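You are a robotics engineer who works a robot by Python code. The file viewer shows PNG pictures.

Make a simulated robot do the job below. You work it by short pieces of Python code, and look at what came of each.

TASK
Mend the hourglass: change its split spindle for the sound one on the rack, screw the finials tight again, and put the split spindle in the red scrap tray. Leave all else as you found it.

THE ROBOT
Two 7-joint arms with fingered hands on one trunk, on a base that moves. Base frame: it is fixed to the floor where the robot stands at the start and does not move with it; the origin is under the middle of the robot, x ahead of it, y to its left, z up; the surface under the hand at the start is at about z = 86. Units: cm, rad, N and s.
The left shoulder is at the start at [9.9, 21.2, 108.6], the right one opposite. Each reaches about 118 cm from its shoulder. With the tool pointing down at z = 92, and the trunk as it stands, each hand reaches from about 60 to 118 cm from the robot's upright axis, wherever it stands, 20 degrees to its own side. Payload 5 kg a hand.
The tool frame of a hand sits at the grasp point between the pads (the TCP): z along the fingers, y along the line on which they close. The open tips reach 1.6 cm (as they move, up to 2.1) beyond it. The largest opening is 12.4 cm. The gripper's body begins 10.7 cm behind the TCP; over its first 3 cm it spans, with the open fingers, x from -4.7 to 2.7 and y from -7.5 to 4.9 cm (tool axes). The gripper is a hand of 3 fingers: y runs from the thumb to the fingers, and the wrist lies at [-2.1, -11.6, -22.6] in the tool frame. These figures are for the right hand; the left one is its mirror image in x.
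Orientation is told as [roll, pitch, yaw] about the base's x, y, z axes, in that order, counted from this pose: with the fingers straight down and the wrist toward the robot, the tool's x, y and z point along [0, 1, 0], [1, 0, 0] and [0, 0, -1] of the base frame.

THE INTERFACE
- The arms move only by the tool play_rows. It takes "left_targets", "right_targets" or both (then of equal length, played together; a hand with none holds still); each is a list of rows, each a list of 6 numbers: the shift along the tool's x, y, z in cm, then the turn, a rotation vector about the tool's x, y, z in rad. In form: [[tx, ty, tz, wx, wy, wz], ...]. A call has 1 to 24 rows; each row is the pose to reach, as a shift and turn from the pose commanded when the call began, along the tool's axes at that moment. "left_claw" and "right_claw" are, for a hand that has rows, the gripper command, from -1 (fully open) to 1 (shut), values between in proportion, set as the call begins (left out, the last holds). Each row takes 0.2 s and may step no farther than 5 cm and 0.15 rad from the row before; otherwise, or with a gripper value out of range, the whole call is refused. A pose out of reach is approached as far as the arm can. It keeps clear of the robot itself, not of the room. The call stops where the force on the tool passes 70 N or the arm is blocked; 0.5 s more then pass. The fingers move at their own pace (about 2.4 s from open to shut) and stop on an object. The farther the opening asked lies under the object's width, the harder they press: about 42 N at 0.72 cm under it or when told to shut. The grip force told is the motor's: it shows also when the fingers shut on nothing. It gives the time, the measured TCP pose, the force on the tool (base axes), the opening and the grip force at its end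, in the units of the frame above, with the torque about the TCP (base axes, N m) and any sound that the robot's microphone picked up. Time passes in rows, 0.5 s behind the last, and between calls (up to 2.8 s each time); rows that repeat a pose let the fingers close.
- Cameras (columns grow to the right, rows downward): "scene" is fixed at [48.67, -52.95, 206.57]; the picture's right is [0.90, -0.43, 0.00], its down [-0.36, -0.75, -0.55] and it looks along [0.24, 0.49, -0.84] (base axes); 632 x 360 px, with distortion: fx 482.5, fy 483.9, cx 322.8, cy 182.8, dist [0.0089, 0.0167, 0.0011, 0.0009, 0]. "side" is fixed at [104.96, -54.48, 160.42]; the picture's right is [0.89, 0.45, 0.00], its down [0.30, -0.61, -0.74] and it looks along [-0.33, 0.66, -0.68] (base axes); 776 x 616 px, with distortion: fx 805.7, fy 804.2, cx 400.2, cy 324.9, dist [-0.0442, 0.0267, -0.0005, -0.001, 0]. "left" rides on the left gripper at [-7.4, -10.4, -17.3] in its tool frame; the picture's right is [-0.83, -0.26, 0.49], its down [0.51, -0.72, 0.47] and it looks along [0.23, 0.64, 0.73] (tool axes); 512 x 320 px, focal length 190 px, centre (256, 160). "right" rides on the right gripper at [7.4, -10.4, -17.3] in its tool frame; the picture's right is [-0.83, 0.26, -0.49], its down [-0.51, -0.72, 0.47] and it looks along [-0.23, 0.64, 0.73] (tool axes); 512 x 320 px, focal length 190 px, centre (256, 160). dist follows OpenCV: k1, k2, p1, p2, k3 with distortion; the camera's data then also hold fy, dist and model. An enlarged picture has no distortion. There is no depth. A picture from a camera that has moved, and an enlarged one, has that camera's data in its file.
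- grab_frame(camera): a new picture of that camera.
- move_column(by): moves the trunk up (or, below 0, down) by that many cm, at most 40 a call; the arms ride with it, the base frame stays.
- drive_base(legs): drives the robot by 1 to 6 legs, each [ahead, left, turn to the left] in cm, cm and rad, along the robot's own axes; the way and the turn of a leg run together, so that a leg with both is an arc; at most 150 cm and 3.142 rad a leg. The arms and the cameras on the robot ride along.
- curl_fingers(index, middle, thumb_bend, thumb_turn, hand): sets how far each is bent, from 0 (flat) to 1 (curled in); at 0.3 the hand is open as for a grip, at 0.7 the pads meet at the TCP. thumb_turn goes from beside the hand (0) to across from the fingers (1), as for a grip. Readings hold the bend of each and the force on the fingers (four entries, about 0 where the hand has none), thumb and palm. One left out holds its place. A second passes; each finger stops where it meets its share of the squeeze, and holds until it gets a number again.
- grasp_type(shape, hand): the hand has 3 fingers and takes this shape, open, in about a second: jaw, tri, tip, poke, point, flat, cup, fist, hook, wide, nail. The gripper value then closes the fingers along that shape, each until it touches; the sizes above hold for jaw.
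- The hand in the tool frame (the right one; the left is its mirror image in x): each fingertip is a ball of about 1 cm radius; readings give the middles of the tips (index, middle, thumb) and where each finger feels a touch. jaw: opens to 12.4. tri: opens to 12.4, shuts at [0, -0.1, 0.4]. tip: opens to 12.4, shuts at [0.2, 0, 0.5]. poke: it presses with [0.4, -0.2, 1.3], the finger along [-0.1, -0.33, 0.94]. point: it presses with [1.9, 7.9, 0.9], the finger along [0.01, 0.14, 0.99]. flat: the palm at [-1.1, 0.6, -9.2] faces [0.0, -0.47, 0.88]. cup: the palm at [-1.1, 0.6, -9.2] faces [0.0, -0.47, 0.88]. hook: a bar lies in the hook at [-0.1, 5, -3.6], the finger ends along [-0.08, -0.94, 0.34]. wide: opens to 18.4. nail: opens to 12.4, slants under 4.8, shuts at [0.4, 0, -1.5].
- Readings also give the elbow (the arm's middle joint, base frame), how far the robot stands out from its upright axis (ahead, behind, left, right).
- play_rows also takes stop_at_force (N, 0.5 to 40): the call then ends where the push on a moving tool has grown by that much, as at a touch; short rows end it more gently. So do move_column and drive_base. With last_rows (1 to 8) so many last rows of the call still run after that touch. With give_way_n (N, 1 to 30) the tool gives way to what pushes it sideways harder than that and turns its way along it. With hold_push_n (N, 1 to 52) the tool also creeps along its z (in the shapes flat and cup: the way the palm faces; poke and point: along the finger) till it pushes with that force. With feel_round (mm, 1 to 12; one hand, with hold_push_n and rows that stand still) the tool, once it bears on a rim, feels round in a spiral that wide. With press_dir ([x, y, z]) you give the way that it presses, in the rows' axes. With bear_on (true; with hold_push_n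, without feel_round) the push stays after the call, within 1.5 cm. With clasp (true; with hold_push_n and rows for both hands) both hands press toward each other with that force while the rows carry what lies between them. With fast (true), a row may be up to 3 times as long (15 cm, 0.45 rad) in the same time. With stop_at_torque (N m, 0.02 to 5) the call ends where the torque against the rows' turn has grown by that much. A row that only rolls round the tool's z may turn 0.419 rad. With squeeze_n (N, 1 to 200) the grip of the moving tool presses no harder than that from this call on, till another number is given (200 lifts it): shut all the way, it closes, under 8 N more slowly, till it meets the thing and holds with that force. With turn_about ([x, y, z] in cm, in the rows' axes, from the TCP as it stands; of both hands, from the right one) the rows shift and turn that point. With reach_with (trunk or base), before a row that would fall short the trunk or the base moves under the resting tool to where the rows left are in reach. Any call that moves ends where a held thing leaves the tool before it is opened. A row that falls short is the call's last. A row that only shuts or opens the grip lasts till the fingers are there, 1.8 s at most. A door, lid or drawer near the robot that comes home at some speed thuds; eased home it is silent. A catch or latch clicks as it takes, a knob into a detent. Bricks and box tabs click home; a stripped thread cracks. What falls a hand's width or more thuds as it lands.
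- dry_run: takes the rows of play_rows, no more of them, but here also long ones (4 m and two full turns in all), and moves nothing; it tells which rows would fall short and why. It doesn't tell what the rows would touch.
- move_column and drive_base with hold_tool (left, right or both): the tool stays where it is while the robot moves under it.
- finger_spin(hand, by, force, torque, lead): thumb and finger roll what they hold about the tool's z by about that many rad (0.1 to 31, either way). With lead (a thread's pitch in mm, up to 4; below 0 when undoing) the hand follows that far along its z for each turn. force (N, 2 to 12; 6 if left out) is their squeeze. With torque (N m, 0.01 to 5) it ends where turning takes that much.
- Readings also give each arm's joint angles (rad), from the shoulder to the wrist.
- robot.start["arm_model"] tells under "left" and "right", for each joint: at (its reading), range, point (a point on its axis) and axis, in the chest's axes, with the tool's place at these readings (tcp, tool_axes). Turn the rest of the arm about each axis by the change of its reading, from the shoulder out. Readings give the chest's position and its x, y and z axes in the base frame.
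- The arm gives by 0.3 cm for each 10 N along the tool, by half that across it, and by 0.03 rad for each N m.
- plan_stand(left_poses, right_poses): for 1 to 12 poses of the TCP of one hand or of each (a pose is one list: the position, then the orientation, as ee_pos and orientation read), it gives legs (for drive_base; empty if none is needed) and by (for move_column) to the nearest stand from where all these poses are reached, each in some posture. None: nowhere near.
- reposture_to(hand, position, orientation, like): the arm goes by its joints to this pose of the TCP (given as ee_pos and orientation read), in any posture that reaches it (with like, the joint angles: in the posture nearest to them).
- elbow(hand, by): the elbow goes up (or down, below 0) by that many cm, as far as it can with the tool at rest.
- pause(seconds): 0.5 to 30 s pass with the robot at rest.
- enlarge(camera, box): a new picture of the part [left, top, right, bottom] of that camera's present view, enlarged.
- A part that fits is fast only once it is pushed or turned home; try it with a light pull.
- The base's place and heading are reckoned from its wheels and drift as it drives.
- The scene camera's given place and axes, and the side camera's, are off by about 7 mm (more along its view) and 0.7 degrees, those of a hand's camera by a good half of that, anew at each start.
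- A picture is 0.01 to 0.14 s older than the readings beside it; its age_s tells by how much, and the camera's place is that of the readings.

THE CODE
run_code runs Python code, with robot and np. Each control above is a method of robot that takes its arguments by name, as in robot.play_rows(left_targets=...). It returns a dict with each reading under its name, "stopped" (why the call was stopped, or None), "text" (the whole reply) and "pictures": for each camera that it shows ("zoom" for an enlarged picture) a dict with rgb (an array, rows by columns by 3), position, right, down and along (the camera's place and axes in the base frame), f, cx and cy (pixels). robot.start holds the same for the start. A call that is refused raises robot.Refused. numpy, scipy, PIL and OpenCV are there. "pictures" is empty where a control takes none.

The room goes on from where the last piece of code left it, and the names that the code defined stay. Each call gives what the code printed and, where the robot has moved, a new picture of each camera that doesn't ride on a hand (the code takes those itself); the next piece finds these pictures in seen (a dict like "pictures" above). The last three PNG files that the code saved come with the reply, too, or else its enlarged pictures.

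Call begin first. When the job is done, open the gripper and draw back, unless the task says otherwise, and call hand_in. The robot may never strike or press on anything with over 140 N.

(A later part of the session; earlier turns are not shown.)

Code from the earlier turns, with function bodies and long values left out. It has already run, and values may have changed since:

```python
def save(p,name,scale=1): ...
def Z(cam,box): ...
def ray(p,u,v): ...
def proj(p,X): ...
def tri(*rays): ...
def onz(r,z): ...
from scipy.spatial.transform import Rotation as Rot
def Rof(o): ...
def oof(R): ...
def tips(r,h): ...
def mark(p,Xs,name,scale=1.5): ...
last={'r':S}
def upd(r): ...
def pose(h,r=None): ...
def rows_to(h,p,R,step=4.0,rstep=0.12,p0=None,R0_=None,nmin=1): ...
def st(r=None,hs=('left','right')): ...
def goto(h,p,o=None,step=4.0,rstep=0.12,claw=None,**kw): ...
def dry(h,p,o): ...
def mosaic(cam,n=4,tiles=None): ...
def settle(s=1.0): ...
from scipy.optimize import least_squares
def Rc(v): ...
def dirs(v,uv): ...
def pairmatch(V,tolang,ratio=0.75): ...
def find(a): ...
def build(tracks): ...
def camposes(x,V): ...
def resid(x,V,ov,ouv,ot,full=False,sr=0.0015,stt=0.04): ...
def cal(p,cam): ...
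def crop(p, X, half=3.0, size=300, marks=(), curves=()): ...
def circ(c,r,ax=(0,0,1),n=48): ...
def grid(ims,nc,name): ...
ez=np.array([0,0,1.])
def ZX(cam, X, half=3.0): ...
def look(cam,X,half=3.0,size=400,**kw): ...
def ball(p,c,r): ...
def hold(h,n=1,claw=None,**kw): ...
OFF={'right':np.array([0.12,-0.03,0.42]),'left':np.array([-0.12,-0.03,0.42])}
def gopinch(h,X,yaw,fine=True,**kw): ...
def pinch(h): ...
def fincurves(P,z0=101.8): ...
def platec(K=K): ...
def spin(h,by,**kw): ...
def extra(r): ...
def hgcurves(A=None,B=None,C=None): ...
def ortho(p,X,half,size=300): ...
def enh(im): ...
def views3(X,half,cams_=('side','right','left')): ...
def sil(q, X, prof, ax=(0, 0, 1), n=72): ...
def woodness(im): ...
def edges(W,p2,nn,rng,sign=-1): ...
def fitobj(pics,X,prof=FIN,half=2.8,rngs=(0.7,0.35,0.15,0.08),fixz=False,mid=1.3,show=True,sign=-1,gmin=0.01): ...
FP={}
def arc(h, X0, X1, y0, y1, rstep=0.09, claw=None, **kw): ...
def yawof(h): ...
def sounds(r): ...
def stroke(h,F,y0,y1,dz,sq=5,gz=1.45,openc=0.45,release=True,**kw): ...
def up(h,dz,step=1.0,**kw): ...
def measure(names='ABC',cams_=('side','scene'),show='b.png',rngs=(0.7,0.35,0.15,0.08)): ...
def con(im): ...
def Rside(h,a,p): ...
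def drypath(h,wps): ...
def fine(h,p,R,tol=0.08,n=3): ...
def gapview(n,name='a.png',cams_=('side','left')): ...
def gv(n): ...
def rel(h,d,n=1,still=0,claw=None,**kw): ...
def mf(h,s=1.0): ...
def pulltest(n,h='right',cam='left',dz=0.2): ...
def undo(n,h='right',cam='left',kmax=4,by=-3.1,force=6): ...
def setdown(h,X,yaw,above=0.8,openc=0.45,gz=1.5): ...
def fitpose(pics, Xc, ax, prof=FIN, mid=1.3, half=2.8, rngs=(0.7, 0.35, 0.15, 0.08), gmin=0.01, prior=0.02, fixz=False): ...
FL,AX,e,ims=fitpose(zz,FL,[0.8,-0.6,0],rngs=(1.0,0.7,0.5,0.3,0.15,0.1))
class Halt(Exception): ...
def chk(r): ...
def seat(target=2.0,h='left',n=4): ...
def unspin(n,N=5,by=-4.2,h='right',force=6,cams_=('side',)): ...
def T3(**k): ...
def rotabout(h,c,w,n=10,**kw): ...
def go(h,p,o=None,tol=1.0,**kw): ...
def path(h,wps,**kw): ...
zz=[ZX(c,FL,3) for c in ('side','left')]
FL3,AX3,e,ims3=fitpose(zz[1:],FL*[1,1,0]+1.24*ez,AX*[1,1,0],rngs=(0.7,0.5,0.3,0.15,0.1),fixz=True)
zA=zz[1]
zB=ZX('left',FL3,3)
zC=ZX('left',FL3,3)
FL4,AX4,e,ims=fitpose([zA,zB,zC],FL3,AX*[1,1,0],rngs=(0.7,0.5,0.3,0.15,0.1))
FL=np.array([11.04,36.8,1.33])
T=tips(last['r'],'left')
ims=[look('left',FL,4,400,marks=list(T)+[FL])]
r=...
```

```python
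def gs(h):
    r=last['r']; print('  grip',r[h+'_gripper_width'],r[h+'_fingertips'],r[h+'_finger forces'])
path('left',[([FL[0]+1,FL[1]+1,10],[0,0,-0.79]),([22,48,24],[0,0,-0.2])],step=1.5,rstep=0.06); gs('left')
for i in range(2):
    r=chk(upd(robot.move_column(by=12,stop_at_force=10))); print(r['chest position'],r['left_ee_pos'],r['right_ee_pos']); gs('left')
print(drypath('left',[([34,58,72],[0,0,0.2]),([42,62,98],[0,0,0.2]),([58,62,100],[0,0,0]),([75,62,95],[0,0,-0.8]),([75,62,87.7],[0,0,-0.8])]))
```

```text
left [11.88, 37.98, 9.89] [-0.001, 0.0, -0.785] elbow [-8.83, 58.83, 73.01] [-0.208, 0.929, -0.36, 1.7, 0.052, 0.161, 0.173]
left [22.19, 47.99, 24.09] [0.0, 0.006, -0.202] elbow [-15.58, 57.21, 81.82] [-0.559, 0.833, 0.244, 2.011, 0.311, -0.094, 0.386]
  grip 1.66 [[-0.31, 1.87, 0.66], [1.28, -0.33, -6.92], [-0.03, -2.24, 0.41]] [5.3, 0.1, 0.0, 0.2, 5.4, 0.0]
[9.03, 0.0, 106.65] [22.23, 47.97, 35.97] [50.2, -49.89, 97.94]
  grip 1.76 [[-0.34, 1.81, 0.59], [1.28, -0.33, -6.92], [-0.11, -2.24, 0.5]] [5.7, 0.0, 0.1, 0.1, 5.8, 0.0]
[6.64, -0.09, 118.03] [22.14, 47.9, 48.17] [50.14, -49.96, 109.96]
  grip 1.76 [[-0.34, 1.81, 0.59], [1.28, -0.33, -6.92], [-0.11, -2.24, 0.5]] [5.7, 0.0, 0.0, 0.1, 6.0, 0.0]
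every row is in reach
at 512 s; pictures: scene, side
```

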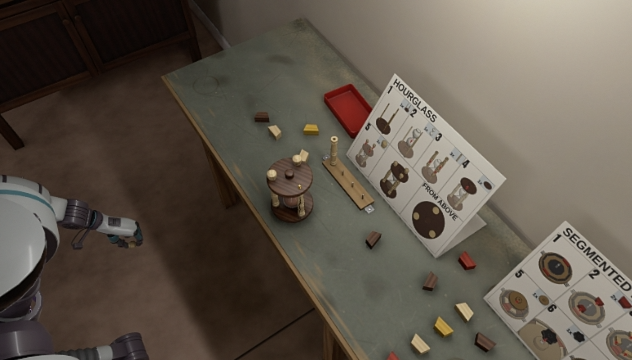

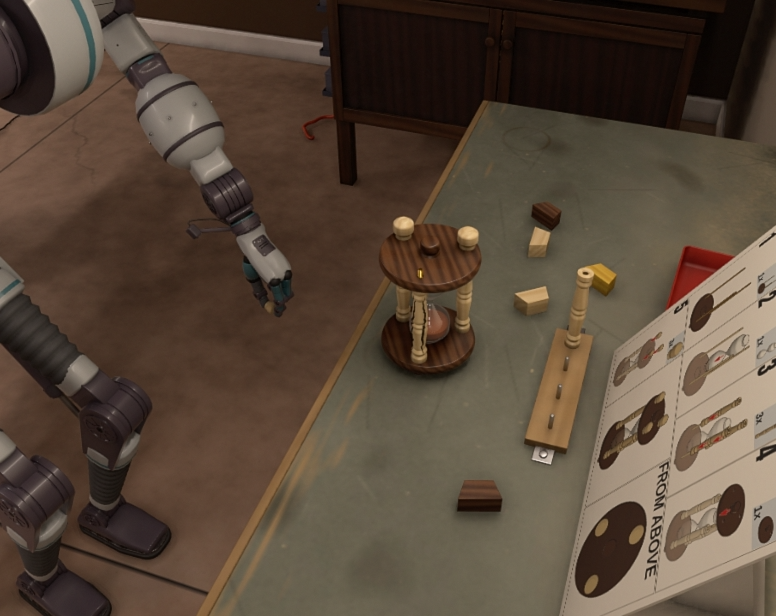

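```python
path('left',[([34,58,72],[0,0,0.2]),([42,62,98],[0,0,0.2])],step=2.2,rstep=0.06); gs('left')
path('left',[([58,62,97],[0,0,0]),([76,63,91],[0,0,-0.8])],step=1.8,rstep=0.06); gs('left')
go('left',[76,63,88.4],[0,0,-0.8],step=0.7); settle(); gs('left')
G=pinch('left')
zz=[ZX(c,G,3) for c in ('side','scene','left')]
grid([crop(z,G,3,400) for z in zz],3,'a.png')
```

```text
left [34.18, 57.96, 71.89] [-0.004, 0.002, 0.199] elbow [-18.89, 59.84, 109.63] [-0.836, 0.878, 0.895, 2.274, 0.806, -0.656, 0.515]
left [41.81, 62.08, 97.89] [0.003, -0.005, 0.198] elbow [-13.32, 63.79, 110.72] [-0.745, 1.005, 1.508, 2.253, 1.353, -1.173, 0.34]
  grip 1.77 [[-0.34, 1.81, 0.59], [1.28, -0.33, -6.92], [-0.11, -2.24, 0.5]] [5.5, 0.1, 0.0, 0.0, 5.9, 0.1]
left [58.27, 61.97, 97.07] [0.001, -0.003, 0.002] elbow [2.85, 68.8, 114.6] [-0.75, 1.37, 1.415, 1.958, 1.426, -1.049, 0.222]
left [75.62, 63.07, 90.64] [-0.006, 0.001, -0.793] elbow [25.72, 66.12, 118.58] [-0.852, 1.868, 1.264, 1.208, 2.225, -1.068, -1.047]
  grip 1.77 [[-0.34, 1.81, 0.59], [1.28, -0.33, -6.92], [-0.11, -2.24, 0.5]] [5.6, 0.1, 0.1, 0.1, 5.9, 0.1]
  grip 1.77 [[-0.34, 1.81, 0.59], [1.28, -0.33, -6.92], [-0.11, -2.24, 0.5]] [5.7, 0.0, 0.0, 0.0, 5.8, 0.1]
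at 527 s; pictures: scene, side, a.png
```

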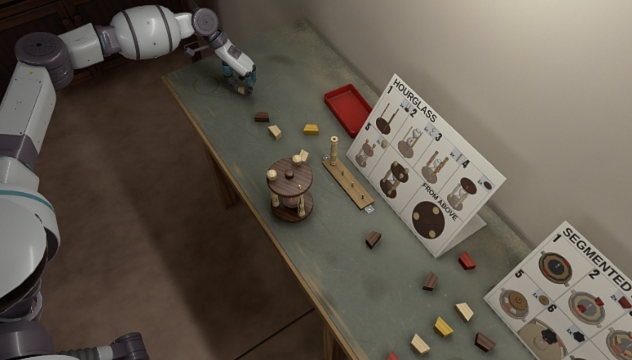

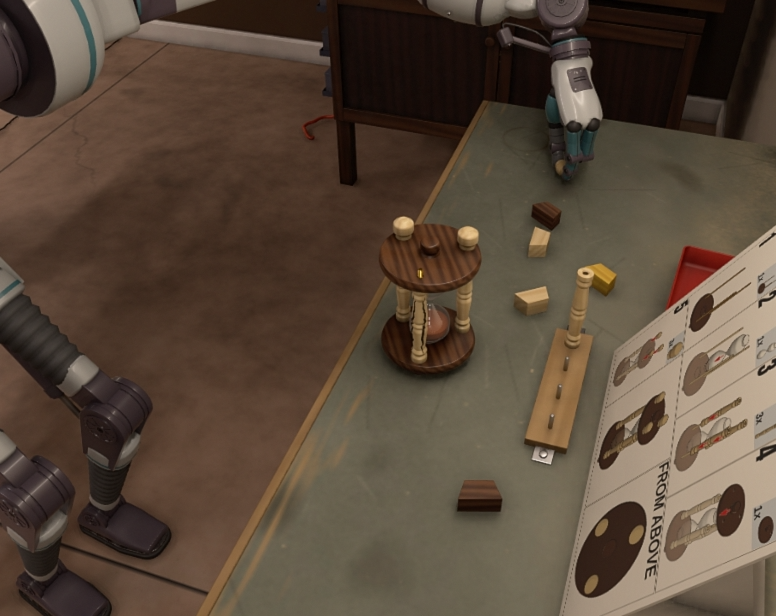

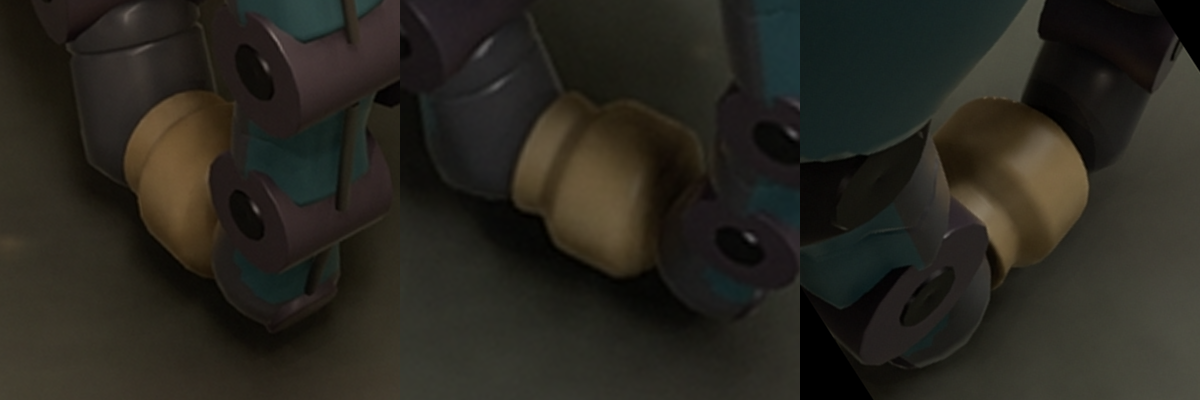

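```python
def touchdown(h,maxd=1.2,thr=1.0,step=0.08):
    f0=mf(h,1.0); d=0
    while d<maxd:
        r=rel(h,[0,0,-step],1,4); d+=step
        f=np.array(r[h+'_mean force'])-f0
        if f[2]>thr*0.6:
            f=mf(h,0.8)-f0
            if f[2]>thr*0.6: break
    print('touchdown after',round(d,2),f,pose(h)[0]); return f[2]>thr*0.6
rel('left',[0,0,-0.35],2,1)
if touchdown('left'):
    hold('left',4,0.62); hold('left',4,0.5); hold('left',4,0.35); gs('left')
    G=pinch('left'); rel('left',[0,0,8],8,1); settle(2)
    zz=[ZX(c,G,3) for c in ('side','scene','left')]
    FT,AXT,e,ims=fitpose(zz[:2],[G[0],G[1],87.3],[0.7,-0.7,0],rngs=(0.7,0.5,0.3,0.15,0.1)); print(FT,AXT,e)
    grid(ims+[crop(zz[2],FT,2.8,300,marks=[FT])],3,'a.png')
```

```text
touchdown after 0.56 [-0.01 -0.36  2.07] [76.09 63.12 87.75]
  grip 3.97 [[-0.14, 3.11, 0.54], [1.27, -0.43, -5.77], [-0.01, -3.05, 0.35]] [1.0, 0.0, 0.1, 0.0, 0.0, 0.1]
[76.15 62.81 87.48] [ 0.67 -0.75 -0.02] 0.012550843624276276
at 547 s; pictures: scene, side, a.png
```

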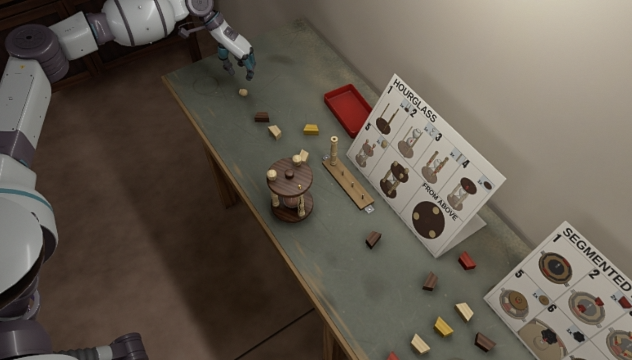

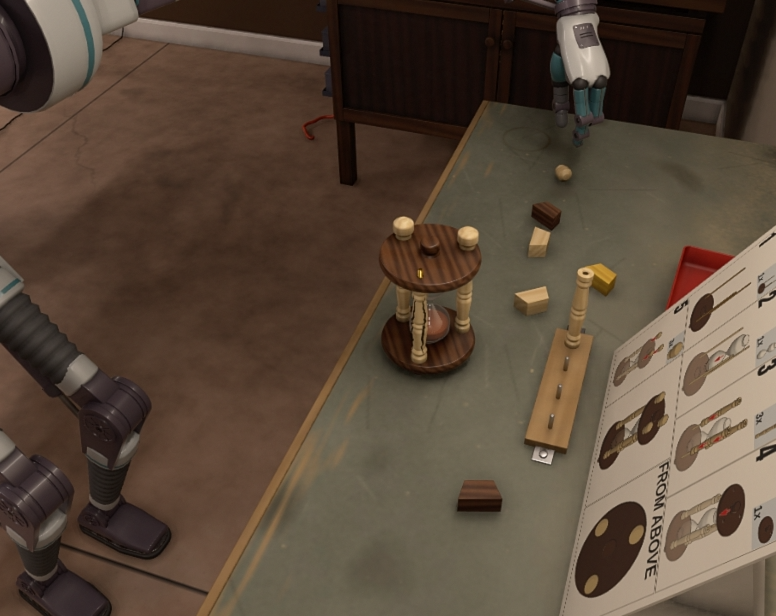

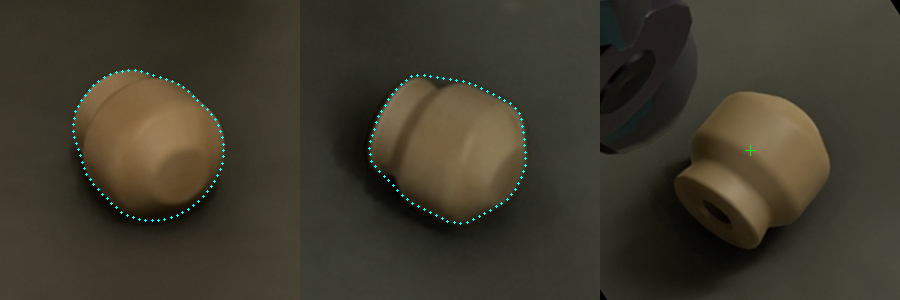

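```python
ax0=AXT*[1,1,0]; ax0/=np.linalg.norm(ax0); x0=-ax0; yt=np.cross(-ez,x0); print(yt)
def Rtilt(al):
    z=-np.cos(al)*ez+np.sin(al)*x0; return np.stack([np.cross(yt,z),yt,z],1)
GP=np.array([FT[0],FT[1],87.35])+0.1*ax0
for al in (45,35):
    Ra,Rb=Rtilt(np.radians(al)),Rtilt(np.radians(al-90))
    print(al,drypath('left',[(GP+8*ez,Rtilt(0)),(GP+6*ez,Ra),(GP,Ra),(GP+ez,Rtilt(0)),(GP+ez,Rb),(GP,Rb),(GP+6*ez,Rb)]))
```

```text
[ 0.75  0.67 -0.  ]
45 every row is in reach
35 every row is in reach
at 547 s; pictures: scene, side
```

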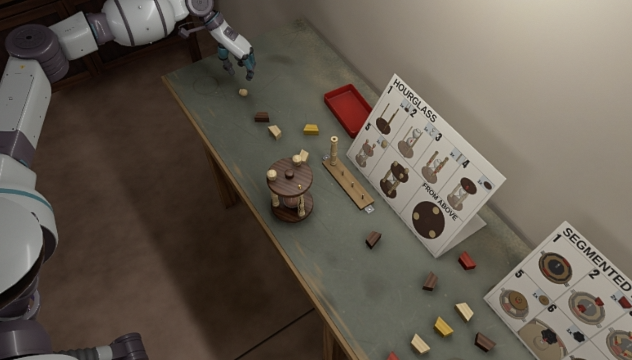

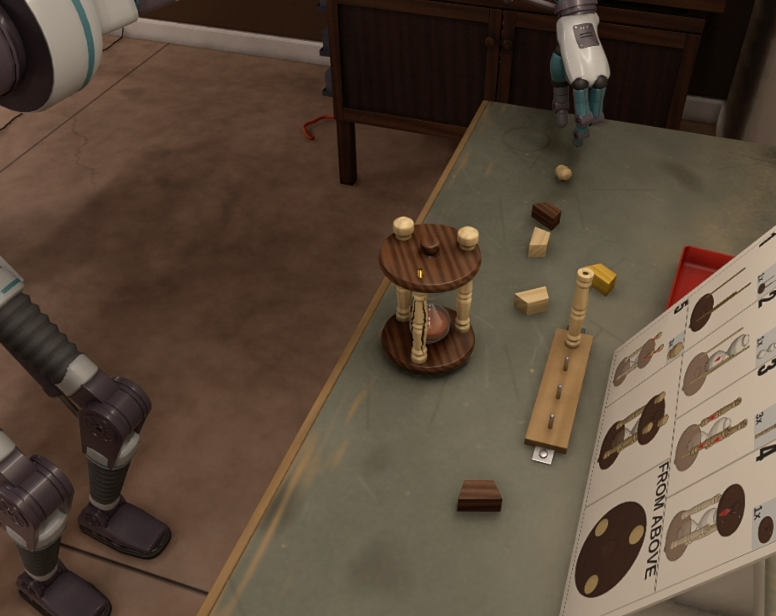

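```python
Ra,Rb=Rtilt(np.radians(43)),Rtilt(np.radians(43-90))
path('left',[(GP+8*ez,Rtilt(0)),(GP+7*ez,Ra)],step=2,rstep=0.09)
chk(gopinch('left',GP+2.5*ez,Ra,step=1)); gopinch('left',GP+0.1*ez,Ra,step=0.4,stop_at_force=2.5); st(hs=['left']); print(pinch('left'),GP,mf('left'))
T=tips(last['r'],'left')
grid([look(c,GP,4,500,marks=list(T)+[GP]) for c in ('side','scene','left')],3,'a.png')
```

```text
left [76.27, 62.71, 95.41] [-0.01, 0.005, 0.719] elbow [23.02, 66.51, 122.16] [-0.571, 1.834, 1.033, 1.646, 1.089, -1.155, 1.185]
left [76.16, 62.68, 94.41] [0.765, -0.001, 0.733] elbow [37.62, 58.22, 126.88] [-0.637, 2.201, 0.869, 1.487, 0.951, -1.613, 1.038]
left p [76.41, 62.46, 87.85] o [0.757, -0.001, 0.726] F [0.1, 0.4, 0.1] T [-0.02, 0.01, 0.01] w 3.92 gf 0.1 ff [0.1, 0.1, 0.0, 0.0, 0.1, 0.0]
[76.26 62.61 87.52] [76.21 62.73 87.35] [-0.08 -0.23 -0.29]
at 564 s; pictures: scene, side, a.png
```

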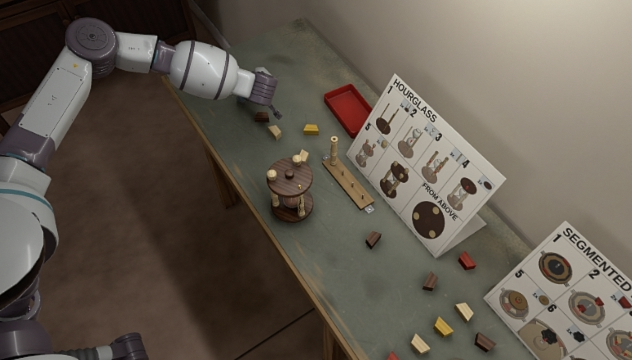

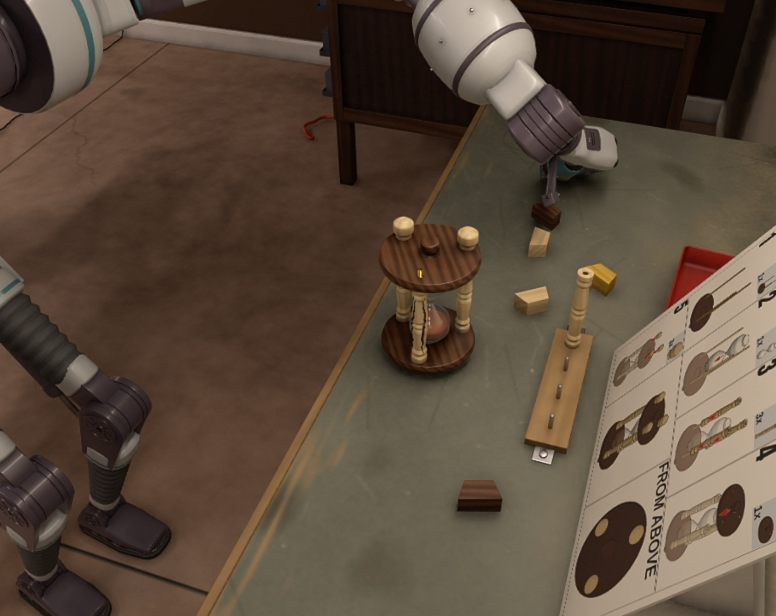

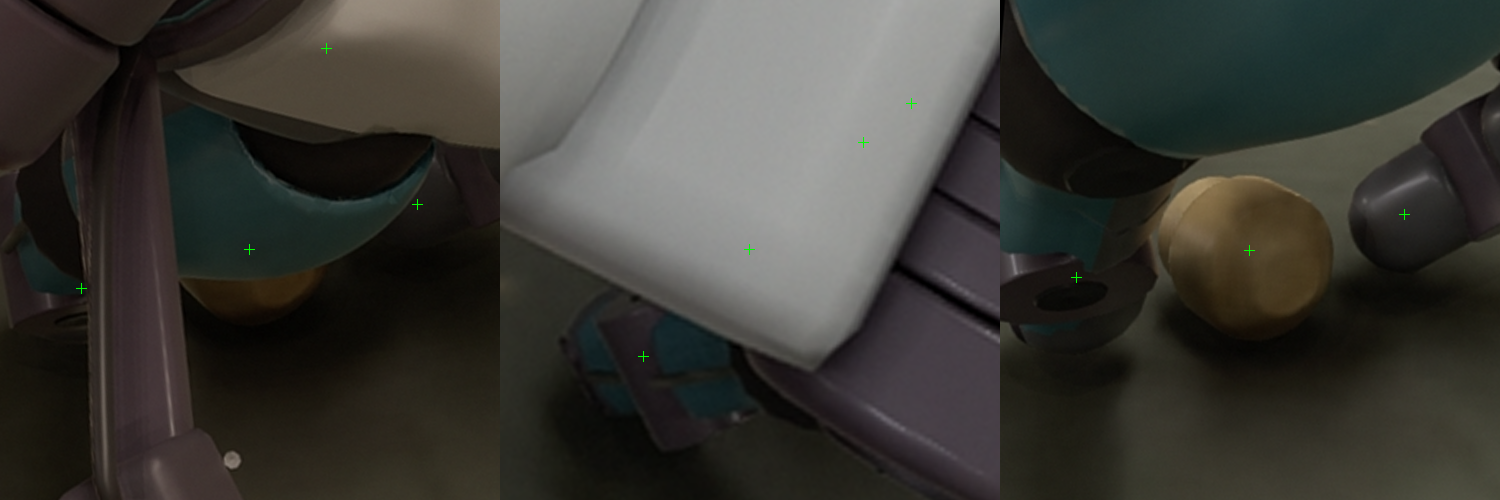

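```python
rel('left',[-0.03,0.06,-0.2],2,2); print(mf('left'),pinch('left'))
r=hold('left',10,1.0,squeeze_n=3); settle(1); gs('left'); print(last['r'].get('left_touch'))
ims=[look('left',GP,4,400)]
rel('left',[0,0,0.6],3,1)
for i in range(3):
    r=settle(3); gs('left')
print(last['r'].get('left_touch'))
ims.append(look('left',GP+0.6*ez,4,400)); grid(ims,2,'a.png')
```

```text
[-0.03 -0.04  0.26] [76.27 62.44 87.31]
  grip 1.77 [[-0.23, 1.91, 0.65], [1.16, -0.41, -6.28], [-0.07, -2.15, 0.38]] [5.9, 0.0, 0.0, 0.0, 4.5, 0.0]
[[-0.25, 1.4, 0.87], None, [0.01, -1.35, 0.35]]
  grip 1.77 [[-0.29, 1.87, 0.56], [1.16, -0.41, -6.28], [-0.07, -2.15, 0.38]] [4.5, 0.0, 0.0, 0.1, 4.5, 0.0]
  grip 1.77 [[-0.29, 1.87, 0.56], [1.16, -0.41, -6.28], [-0.07, -2.15, 0.38]] [4.6, 0.1, 0.0, 0.0, 4.4, 0.0]
  grip 1.77 [[-0.29, 1.87, 0.56], [1.16, -0.41, -6.28], [-0.07, -2.15, 0.38]] [4.5, 0.0, 0.0, 0.0, 4.4, 0.0]
[[-0.15, 1.15, 0.6], None, [0.05, -1.29, 0.35]]
at 579 s; pictures: scene, side, a.png
```

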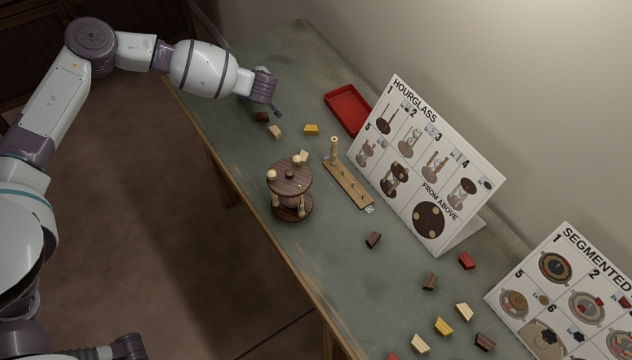

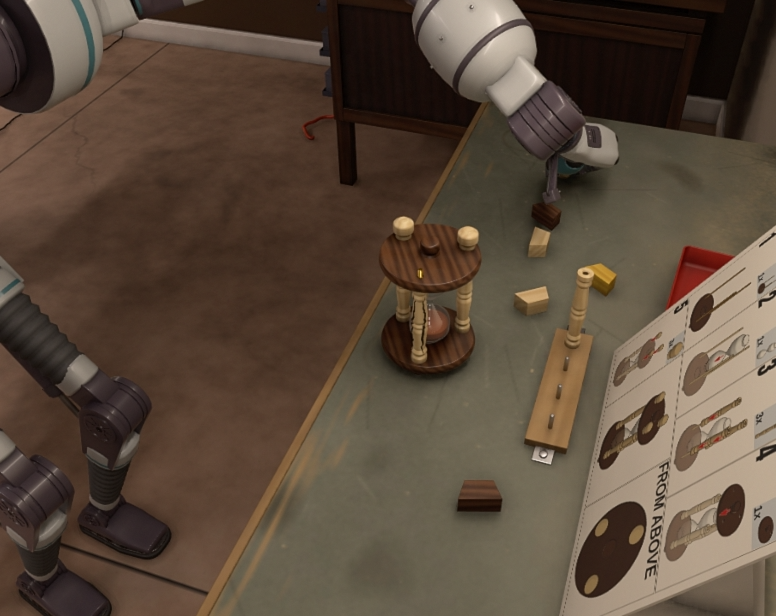

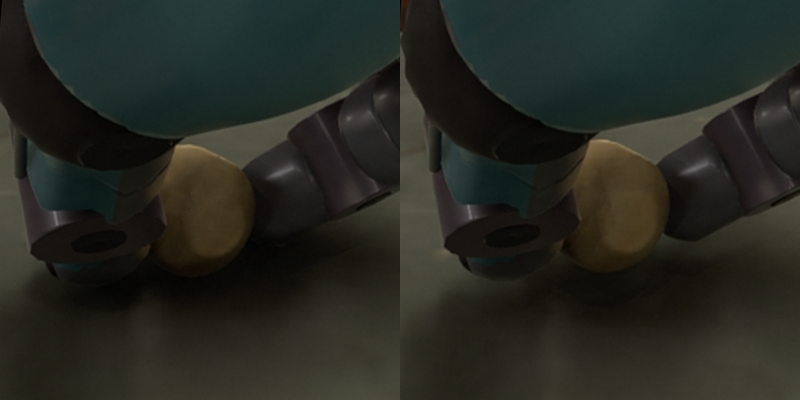

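```python
rel('left',[0,0,0.7],2,0)
c=pinch('left'); w=Rot.from_matrix(Rb@Ra.T).as_rotvec(); print(c,w)
chk(rotabout('left',c,w/2,14)); gs('left'); print(last['r']['left_elbow'])
chk(rotabout('left',pinch('left'),w/2,14)); settle(); gs('left'); print(last['r']['left_elbow'],pinch('left'),last['r']['left_orientation'])
G=pinch('left'); zz=[ZX(c,G,3) for c in ('side','scene','left')]
Xc,axx,e,ims=fitpose(zz[:2],G-0.1*ez,[0,0,1],rngs=(0.5,0.3,0.15,0.1)); print(Xc,axx,e)
grid(ims+[crop(zz[2],G,2.8,300)]+[crop(z,G,2.8,300) for z in zz[:2]],3,'a.png')
```

```text
[76.1  62.54 88.48] [-1.17 -1.05  0.  ]
  grip 1.77 [[-0.29, 1.87, 0.56], [1.16, -0.41, -6.28], [-0.07, -2.15, 0.38]] [4.4, 0.0, 0.0, 0.1, 4.5, 0.0]
[23.4, 66.62, 120.64]
  grip 1.77 [[-0.29, 1.87, 0.56], [1.16, -0.41, -6.28], [-0.07, -2.15, 0.38]] [4.3, 0.1, 0.0, 0.0, 4.5, 0.0]
[13.21, 68.97, 116.18] [75.99 62.65 88.24] [-0.817, 0.001, 0.727]
[76.21 62.64 88.33] [-0.01  0.03  1.  ] 0.011233696260425521
at 588 s; pictures: scene, side, a.png
```

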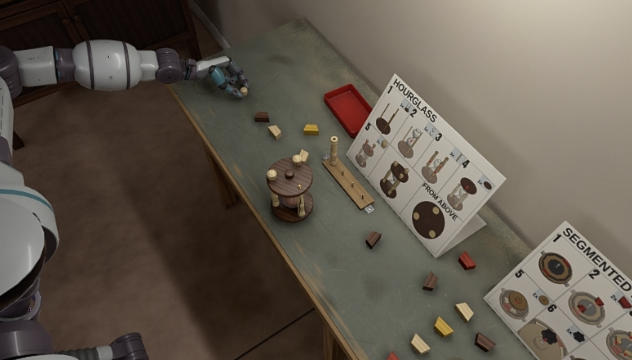

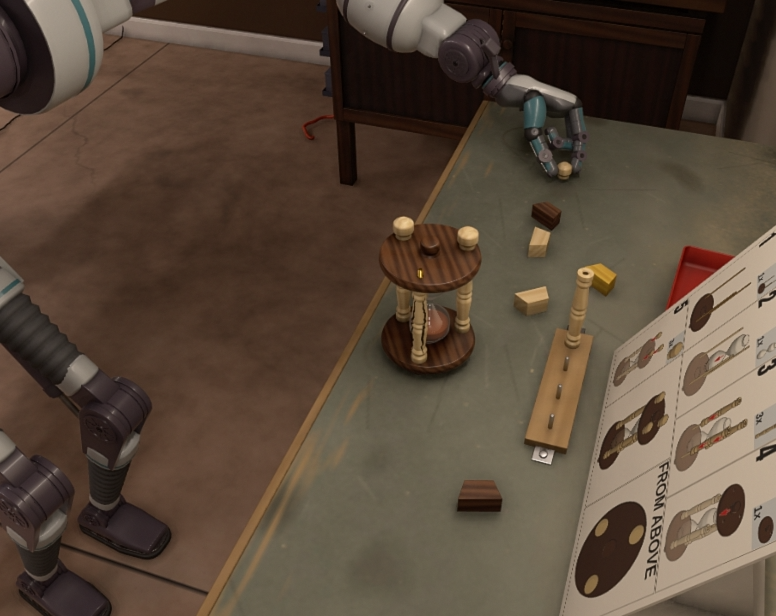

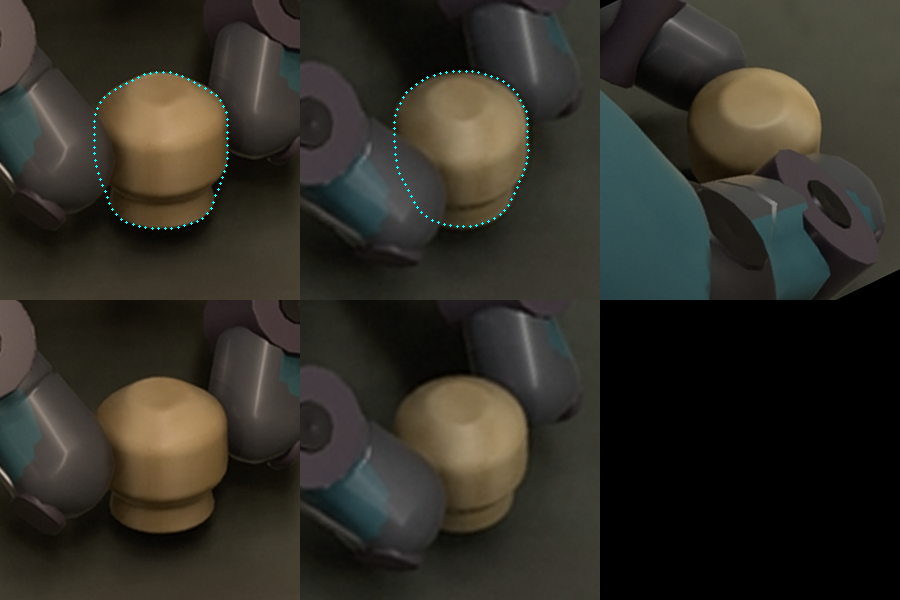

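```python
rel('left',[0,0,-0.5],3,1)
if touchdown('left',0.9):
    hold('left',4,0.62); hold('left',4,0.5); hold('left',4,0.3); gs('left')
    G=pinch('left'); rel('left',-Rb[:,2]*2+[0,0,2],4,0); rel('left',[0,0,6],4,1); settle(1)
    zz=[ZX(c,G,3) for c in ('side','scene')]
    FT,e,ims=fitobj(zz,[76.2,62.65,86.2]); print(FT,e)
    grid(ims,2,'a.png')
```

```text
touchdown after 0.4 [0.53 0.36 1.6 ] [75.97 63.06 87.78]
  grip 4.28 [[-0.11, 3.13, 0.47], [1.32, -0.43, -5.77], [0.09, -3.28, 0.41]] [0.0, 0.0, 0.0, 0.0, 0.0, 0.1]
[76.28 62.66 86.3 ] 0.020082133093597763
at 608 s; pictures: scene, side, a.png
```

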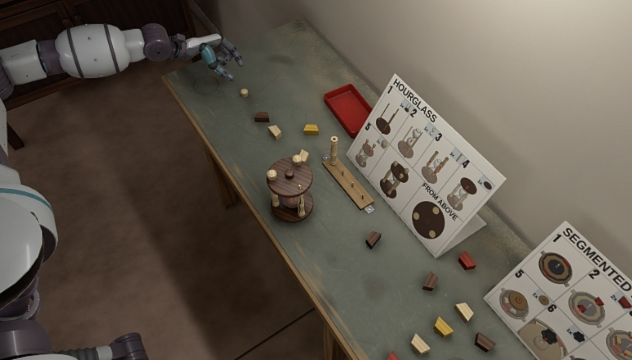

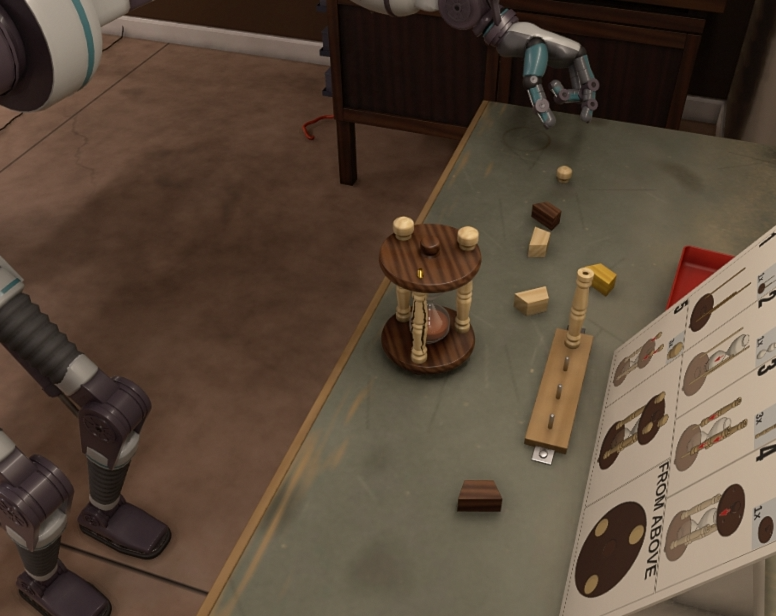

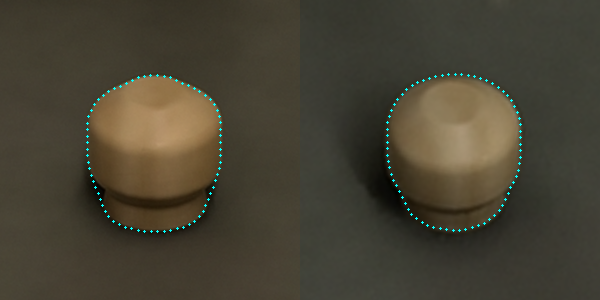

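```python
SLOT={'A':np.array([76.25,62.7,86.1])}
OFF['left']=np.array([0.0,0.15,0.45]); OFF['right']=np.array([0.0,0.15,0.45])
go('left',SLOT['A']+11*ez,[0,0,0.0],step=2,rstep=0.1)
upd(robot.grasp_type(shape='tri',hand='left')); hold('left',7,0.4); gs('left')
chk(gopinch('left',SLOT['A']+4*ez,0.0,step=2)); gopinch('left',SLOT['A']+1.45*ez,0.0,step=0.5,stop_at_force=2.5); st(hs=['left'])
r=hold('left',8,1.0,squeeze_n=6); settle(1); gs('left'); print(last['r'].get('left_touch'))
rel('left',[0,0,0.7],3,1)
for i in range(3):
    r=settle(3); gs('left')
print(last['r'].get('left_touch'))
p,R=pose('left'); G=p+R@OFF['left']; zz=[ZX(c,G,3) for c in ('side','scene','left')]
Xc,axx,e,ims=fitpose(zz,G-0.1*ez,[0,0,1],rngs=(0.3,0.15,0.1)); print(Xc,axx,e,'tool',R.T@(Xc-p))
grid(ims,3,'a.png')
```

```text
grip 3.77 [[-1.25, 2.78, 0.49], [1.16, 2.81, 0.56], [0.04, -2.98, 0.37]] [0.0, 0.0, 0.0, 0.1, 0.0, 0.0]
left p [76.05, 62.66, 87.96] o [-0.002, 0.0, 0.003] F [-0.3, -0.2, 0.1] T [-0.02, -0.01, -0.01] w 3.77 gf 0.1 ff [0.1, 0.1, 0.0, 0.0, 0.0, 0.1]
  grip 1.67 [[-1.12, 1.96, 0.55], [1.31, 1.55, 0.58], [0.03, -1.95, 0.37]] [3.0, 2.8, 0.0, 0.0, 5.4, 0.1]
[[-0.92, 1.26, 0.48], [0.68, 1.01, 0.57], [-0.1, -1.08, 0.37]]
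  grip 1.59 [[-1.3, 1.8, 0.48], [1.31, 1.55, 0.58], [0.04, -2.01, 0.4]] [2.7, 2.2, 0.0, 0.0, 4.9, 0.0]
  grip 1.59 [[-1.3, 1.8, 0.48], [1.31, 1.55, 0.58], [0.04, -2.01, 0.4]] [2.6, 2.3, 0.0, 0.0, 5.0, 0.0]
  grip 1.56 [[-1.21, 1.83, 0.55], [1.31, 1.55, 0.58], [0.04, -2.01, 0.4]] [2.9, 2.2, 0.0, 0.0, 4.2, 0.1]
[[-0.81, 1.12, 0.53], [0.67, 1.0, 0.52], [-0.06, -1.07, 0.4]]
[76.23 62.45 88.36] [0.08 0.05 1.  ] 0.02372978433693367 tool [-0.25  0.3   0.33]
at 635 s; pictures: scene, side, a.png
```

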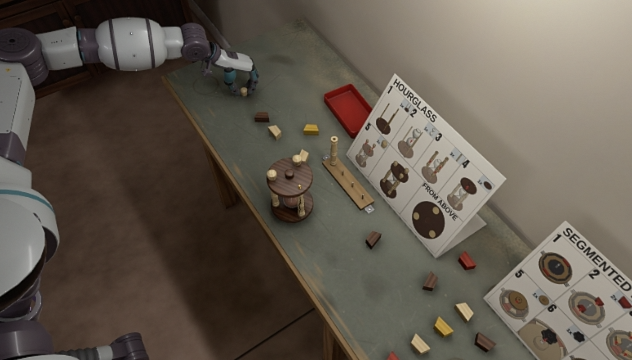

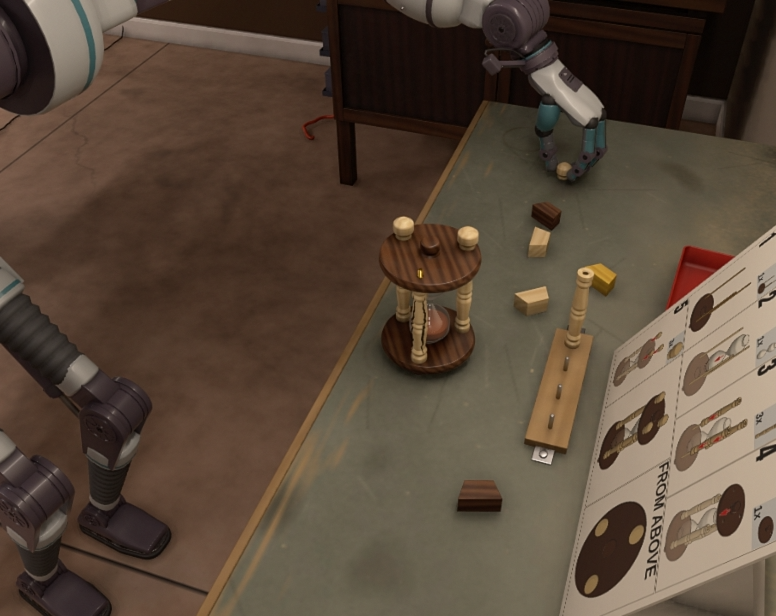

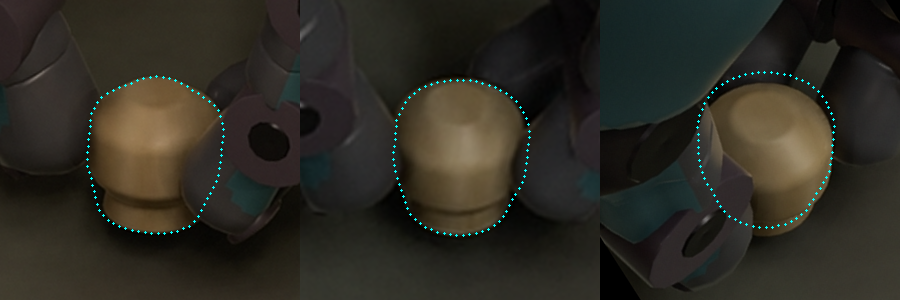

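```python
def release(h,c=0.4):
    hold(h,3,0.66); hold(h,3,0.55); hold(h,3,c)
rel('left',[0,0,-0.4],2,1); touchdown('left',0.8); release('left'); up('left',8,step=1.5)
FT,e,ims=fitobj([ZX(c,SLOT['A']+1.3*ez,3) for c in ('side','scene')],[76.2,62.55,86.3]); print(FT,e); SLOT['A']=np.array([FT[0],FT[1]+0.1,86.1])
path('left',[([72,50,112],[0,0,-0.2]),([74,30,113],[0,0,-0.4])],step=3)
def third(B,C):
    d=(C-B)*[1,1,0]; return (B+C)/2*[1,1,0]+np.array([d[1],-d[0],0])*np.sqrt(3)/2+101.85*ez
FP['A']=third(FP['B'],FP['C']); print(FP)
for n,ys in (('C',(-1.15,0.15)),('B',(-1.5,-2.0,-2.4,-2.8)),('B',(0.8,1.3,1.7,2.1)),('A',(-0.85,0.55))):
    print(n,ys,drypath('left',[(FP[n]+8*ez,[0,0,ys[0]])]+[(FP[n]+2*ez,[0,0,y]) for y in ys]))
```

```text
touchdown after 0.24 [-0.47 -0.06  1.66] [75.94 62.86 87.97]
[76.18 62.57 86.29] 0.02211199262961262
left [72.08, 49.98, 111.84] [0.006, 0.001, -0.202] elbow [20.06, 67.05, 124.19] [-0.337, 1.789, 1.159, 1.749, 1.627, -1.159, 0.195]
left [73.82, 30.1, 112.94] [-0.003, 0.0, -0.402] elbow [28.67, 62.88, 129.31] [-0.428, 2.021, 1.232, 1.866, 1.653, -1.077, 0.361]
{'A': array([ 73.92,  11.  , 101.85]), 'B': array([ 68.73,  17.03, 101.85]), 'C': array([ 76.55,  18.52, 101.95])}
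C (-1.15, 0.15) every row is in reach
B (-1.5, -2.0, -2.4, -2.8) every row is in reach
B (0.8, 1.3, 1.7, 2.1) left hand would fall short: row 4, 5 (row 4: joint 2, 6 at its end (1 is at the shoulder); short by 0.2 cm and 0.07 rad; another posture of the arm reaches the last pose; with reach_with the robot looks for a place from which the rows are in reach)
A (-0.85, 0.55) every row is in reach
at 650 s; pictures: scene, side, 1083_zoom.png, 1085_zoom.png
```

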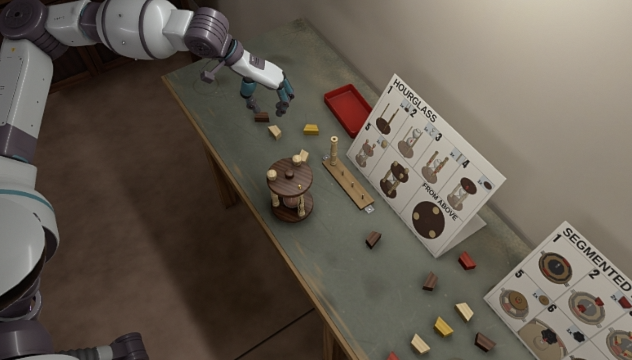

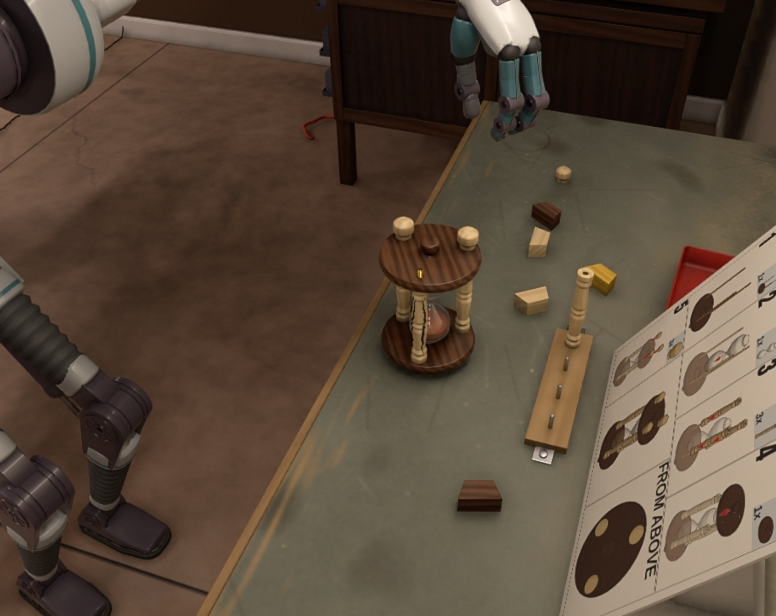

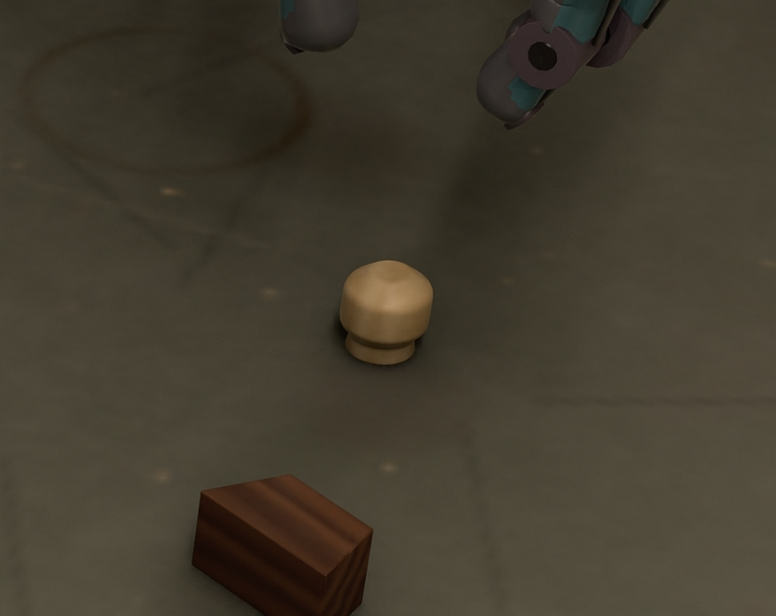

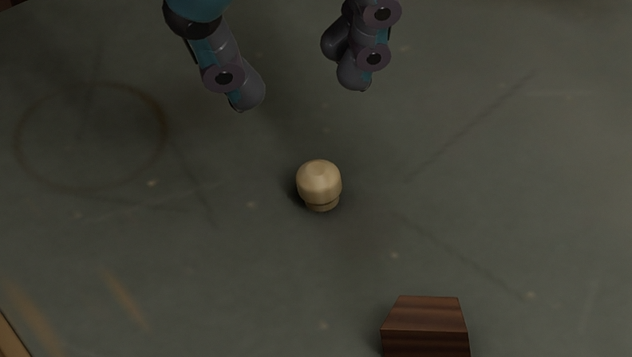

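```python
def gc(h): p,R=pose(h); return p+R@OFF[h]
def turn(h,dyaw,dz=0.0,rstep=0.06,still=0,**kw):
    a,Ra=pose(h); c=a+Ra@OFF[h]; n=int(min(24-still,np.ceil(abs(dyaw)/rstep))); rows=[]
    for i in range(1,n+1):
        w=ez*dyaw*i/n; p=c+Rot.from_rotvec(w).apply(a-c)+ez*dz*i/n
        rows.append(list(map(float,np.r_[Ra.T@(p-a),Ra.T@w])))
    rows+=[rows[-1]]*still
    r=upd(robot.play_rows(**{h+'_targets':rows},**kw)); sounds(r); return r
def touchcentre(h):
    t=last['r'].get(h+'_touch')
    if not t or any(a is None for a in t): return None
    t=np.array(t)[:,:2]; s=least_squares(lambda c:np.linalg.norm(t-c,axis=1)-1.2,[0,0.1]); return s.x
def loc(n,cams_=('side','scene'),rngs=(0.4,0.2,0.1),fixz=False):
    X,e,ims=fitobj([ZX(c,FP[n]+1.3*ez,2.8) for c in cams_],FP[n],rngs=rngs,fixz=fixz); return X,e,ims
def stroke(h,n,y0,y1,sq=5,gz=1.45,rel_=True,**kw):
    X=FP[n]+gz*ez
    if abs(yawof(h)-y0)>0.03: chk(arc(h,X,X,yawof(h),y0,0.09))
    chk(gopinch(h,X,y0))
    g0=gc(h); r=chk(hold(h,7,1.0,squeeze_n=sq)); r=hold(h,3); sounds(r); F0=r[h+'_mean force']; tc0=touchcentre(h)
    r=turn(h,y1-y0,dz=(y1-y0)/6.283*0.1,still=3,**kw)
    print(n,'start',g0-X,'end',gc(h)-X,'yaw %.2f'%yawof(h),'tc',tc0,touchcentre(h),'w',r[h+'_gripper_width'],'F',F0,r.get(h+'_mean force'),'Tz',r[h+'_ft_torque'][2])
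    if rel_: hold(h,2,0.62); hold(h,2,0.45)
    return r
hold('left',3,0.45)
chk(gopinch('left',FP['C']+8*ez,-1.15,step=2.5,fine=False)); chk(gopinch('left',FP['C']+4*ez,-1.15,step=1.5)); chk(gopinch('left',FP['C']+1.45*ez,-1.15,step=0.6,stop_at_force=2.5))
IM=[]
for k in range(2):
    stroke('left','C',-1.15,0.0)
    for n in 'CB':
        X,e,ims=loc(n); print('   ',n,X,X-FP[n],round(e,3)); IM+=ims
        if e<0.03: FP[n]=X
grid(IM,4,'a.png')
```

```text
C start [-0.06  0.04  0.03] end [-0.01  0.03 -0.09] yaw 0.00 tc [-0.05  0.2 ] [0.07 0.22] w 2.06 F [-0.01, 0.41, 0.76] [0.57, -0.07, 0.19] Tz -0.02
    C [ 76.62  18.51 101.97] [ 0.08 -0.01  0.03] 0.012
    B [ 68.79  17.07 101.84] [ 0.06  0.04 -0.01] 0.012
C start [ 0.06  0.01 -0.01] end [-0.07 -0.07  0.07] yaw 0.00 tc [0.09 0.22] [0.05 0.24] w 1.67 F [0.1, 1.14, -0.05] [0.36, 1.51, 0.57] Tz -0.01
    C [ 76.88  18.62 102.02] [0.26 0.12 0.05] 0.013
    B [ 69.03  17.26 101.85] [0.24 0.19 0.  ] 0.012
at 686 s; pictures: scene, side, a.png
```

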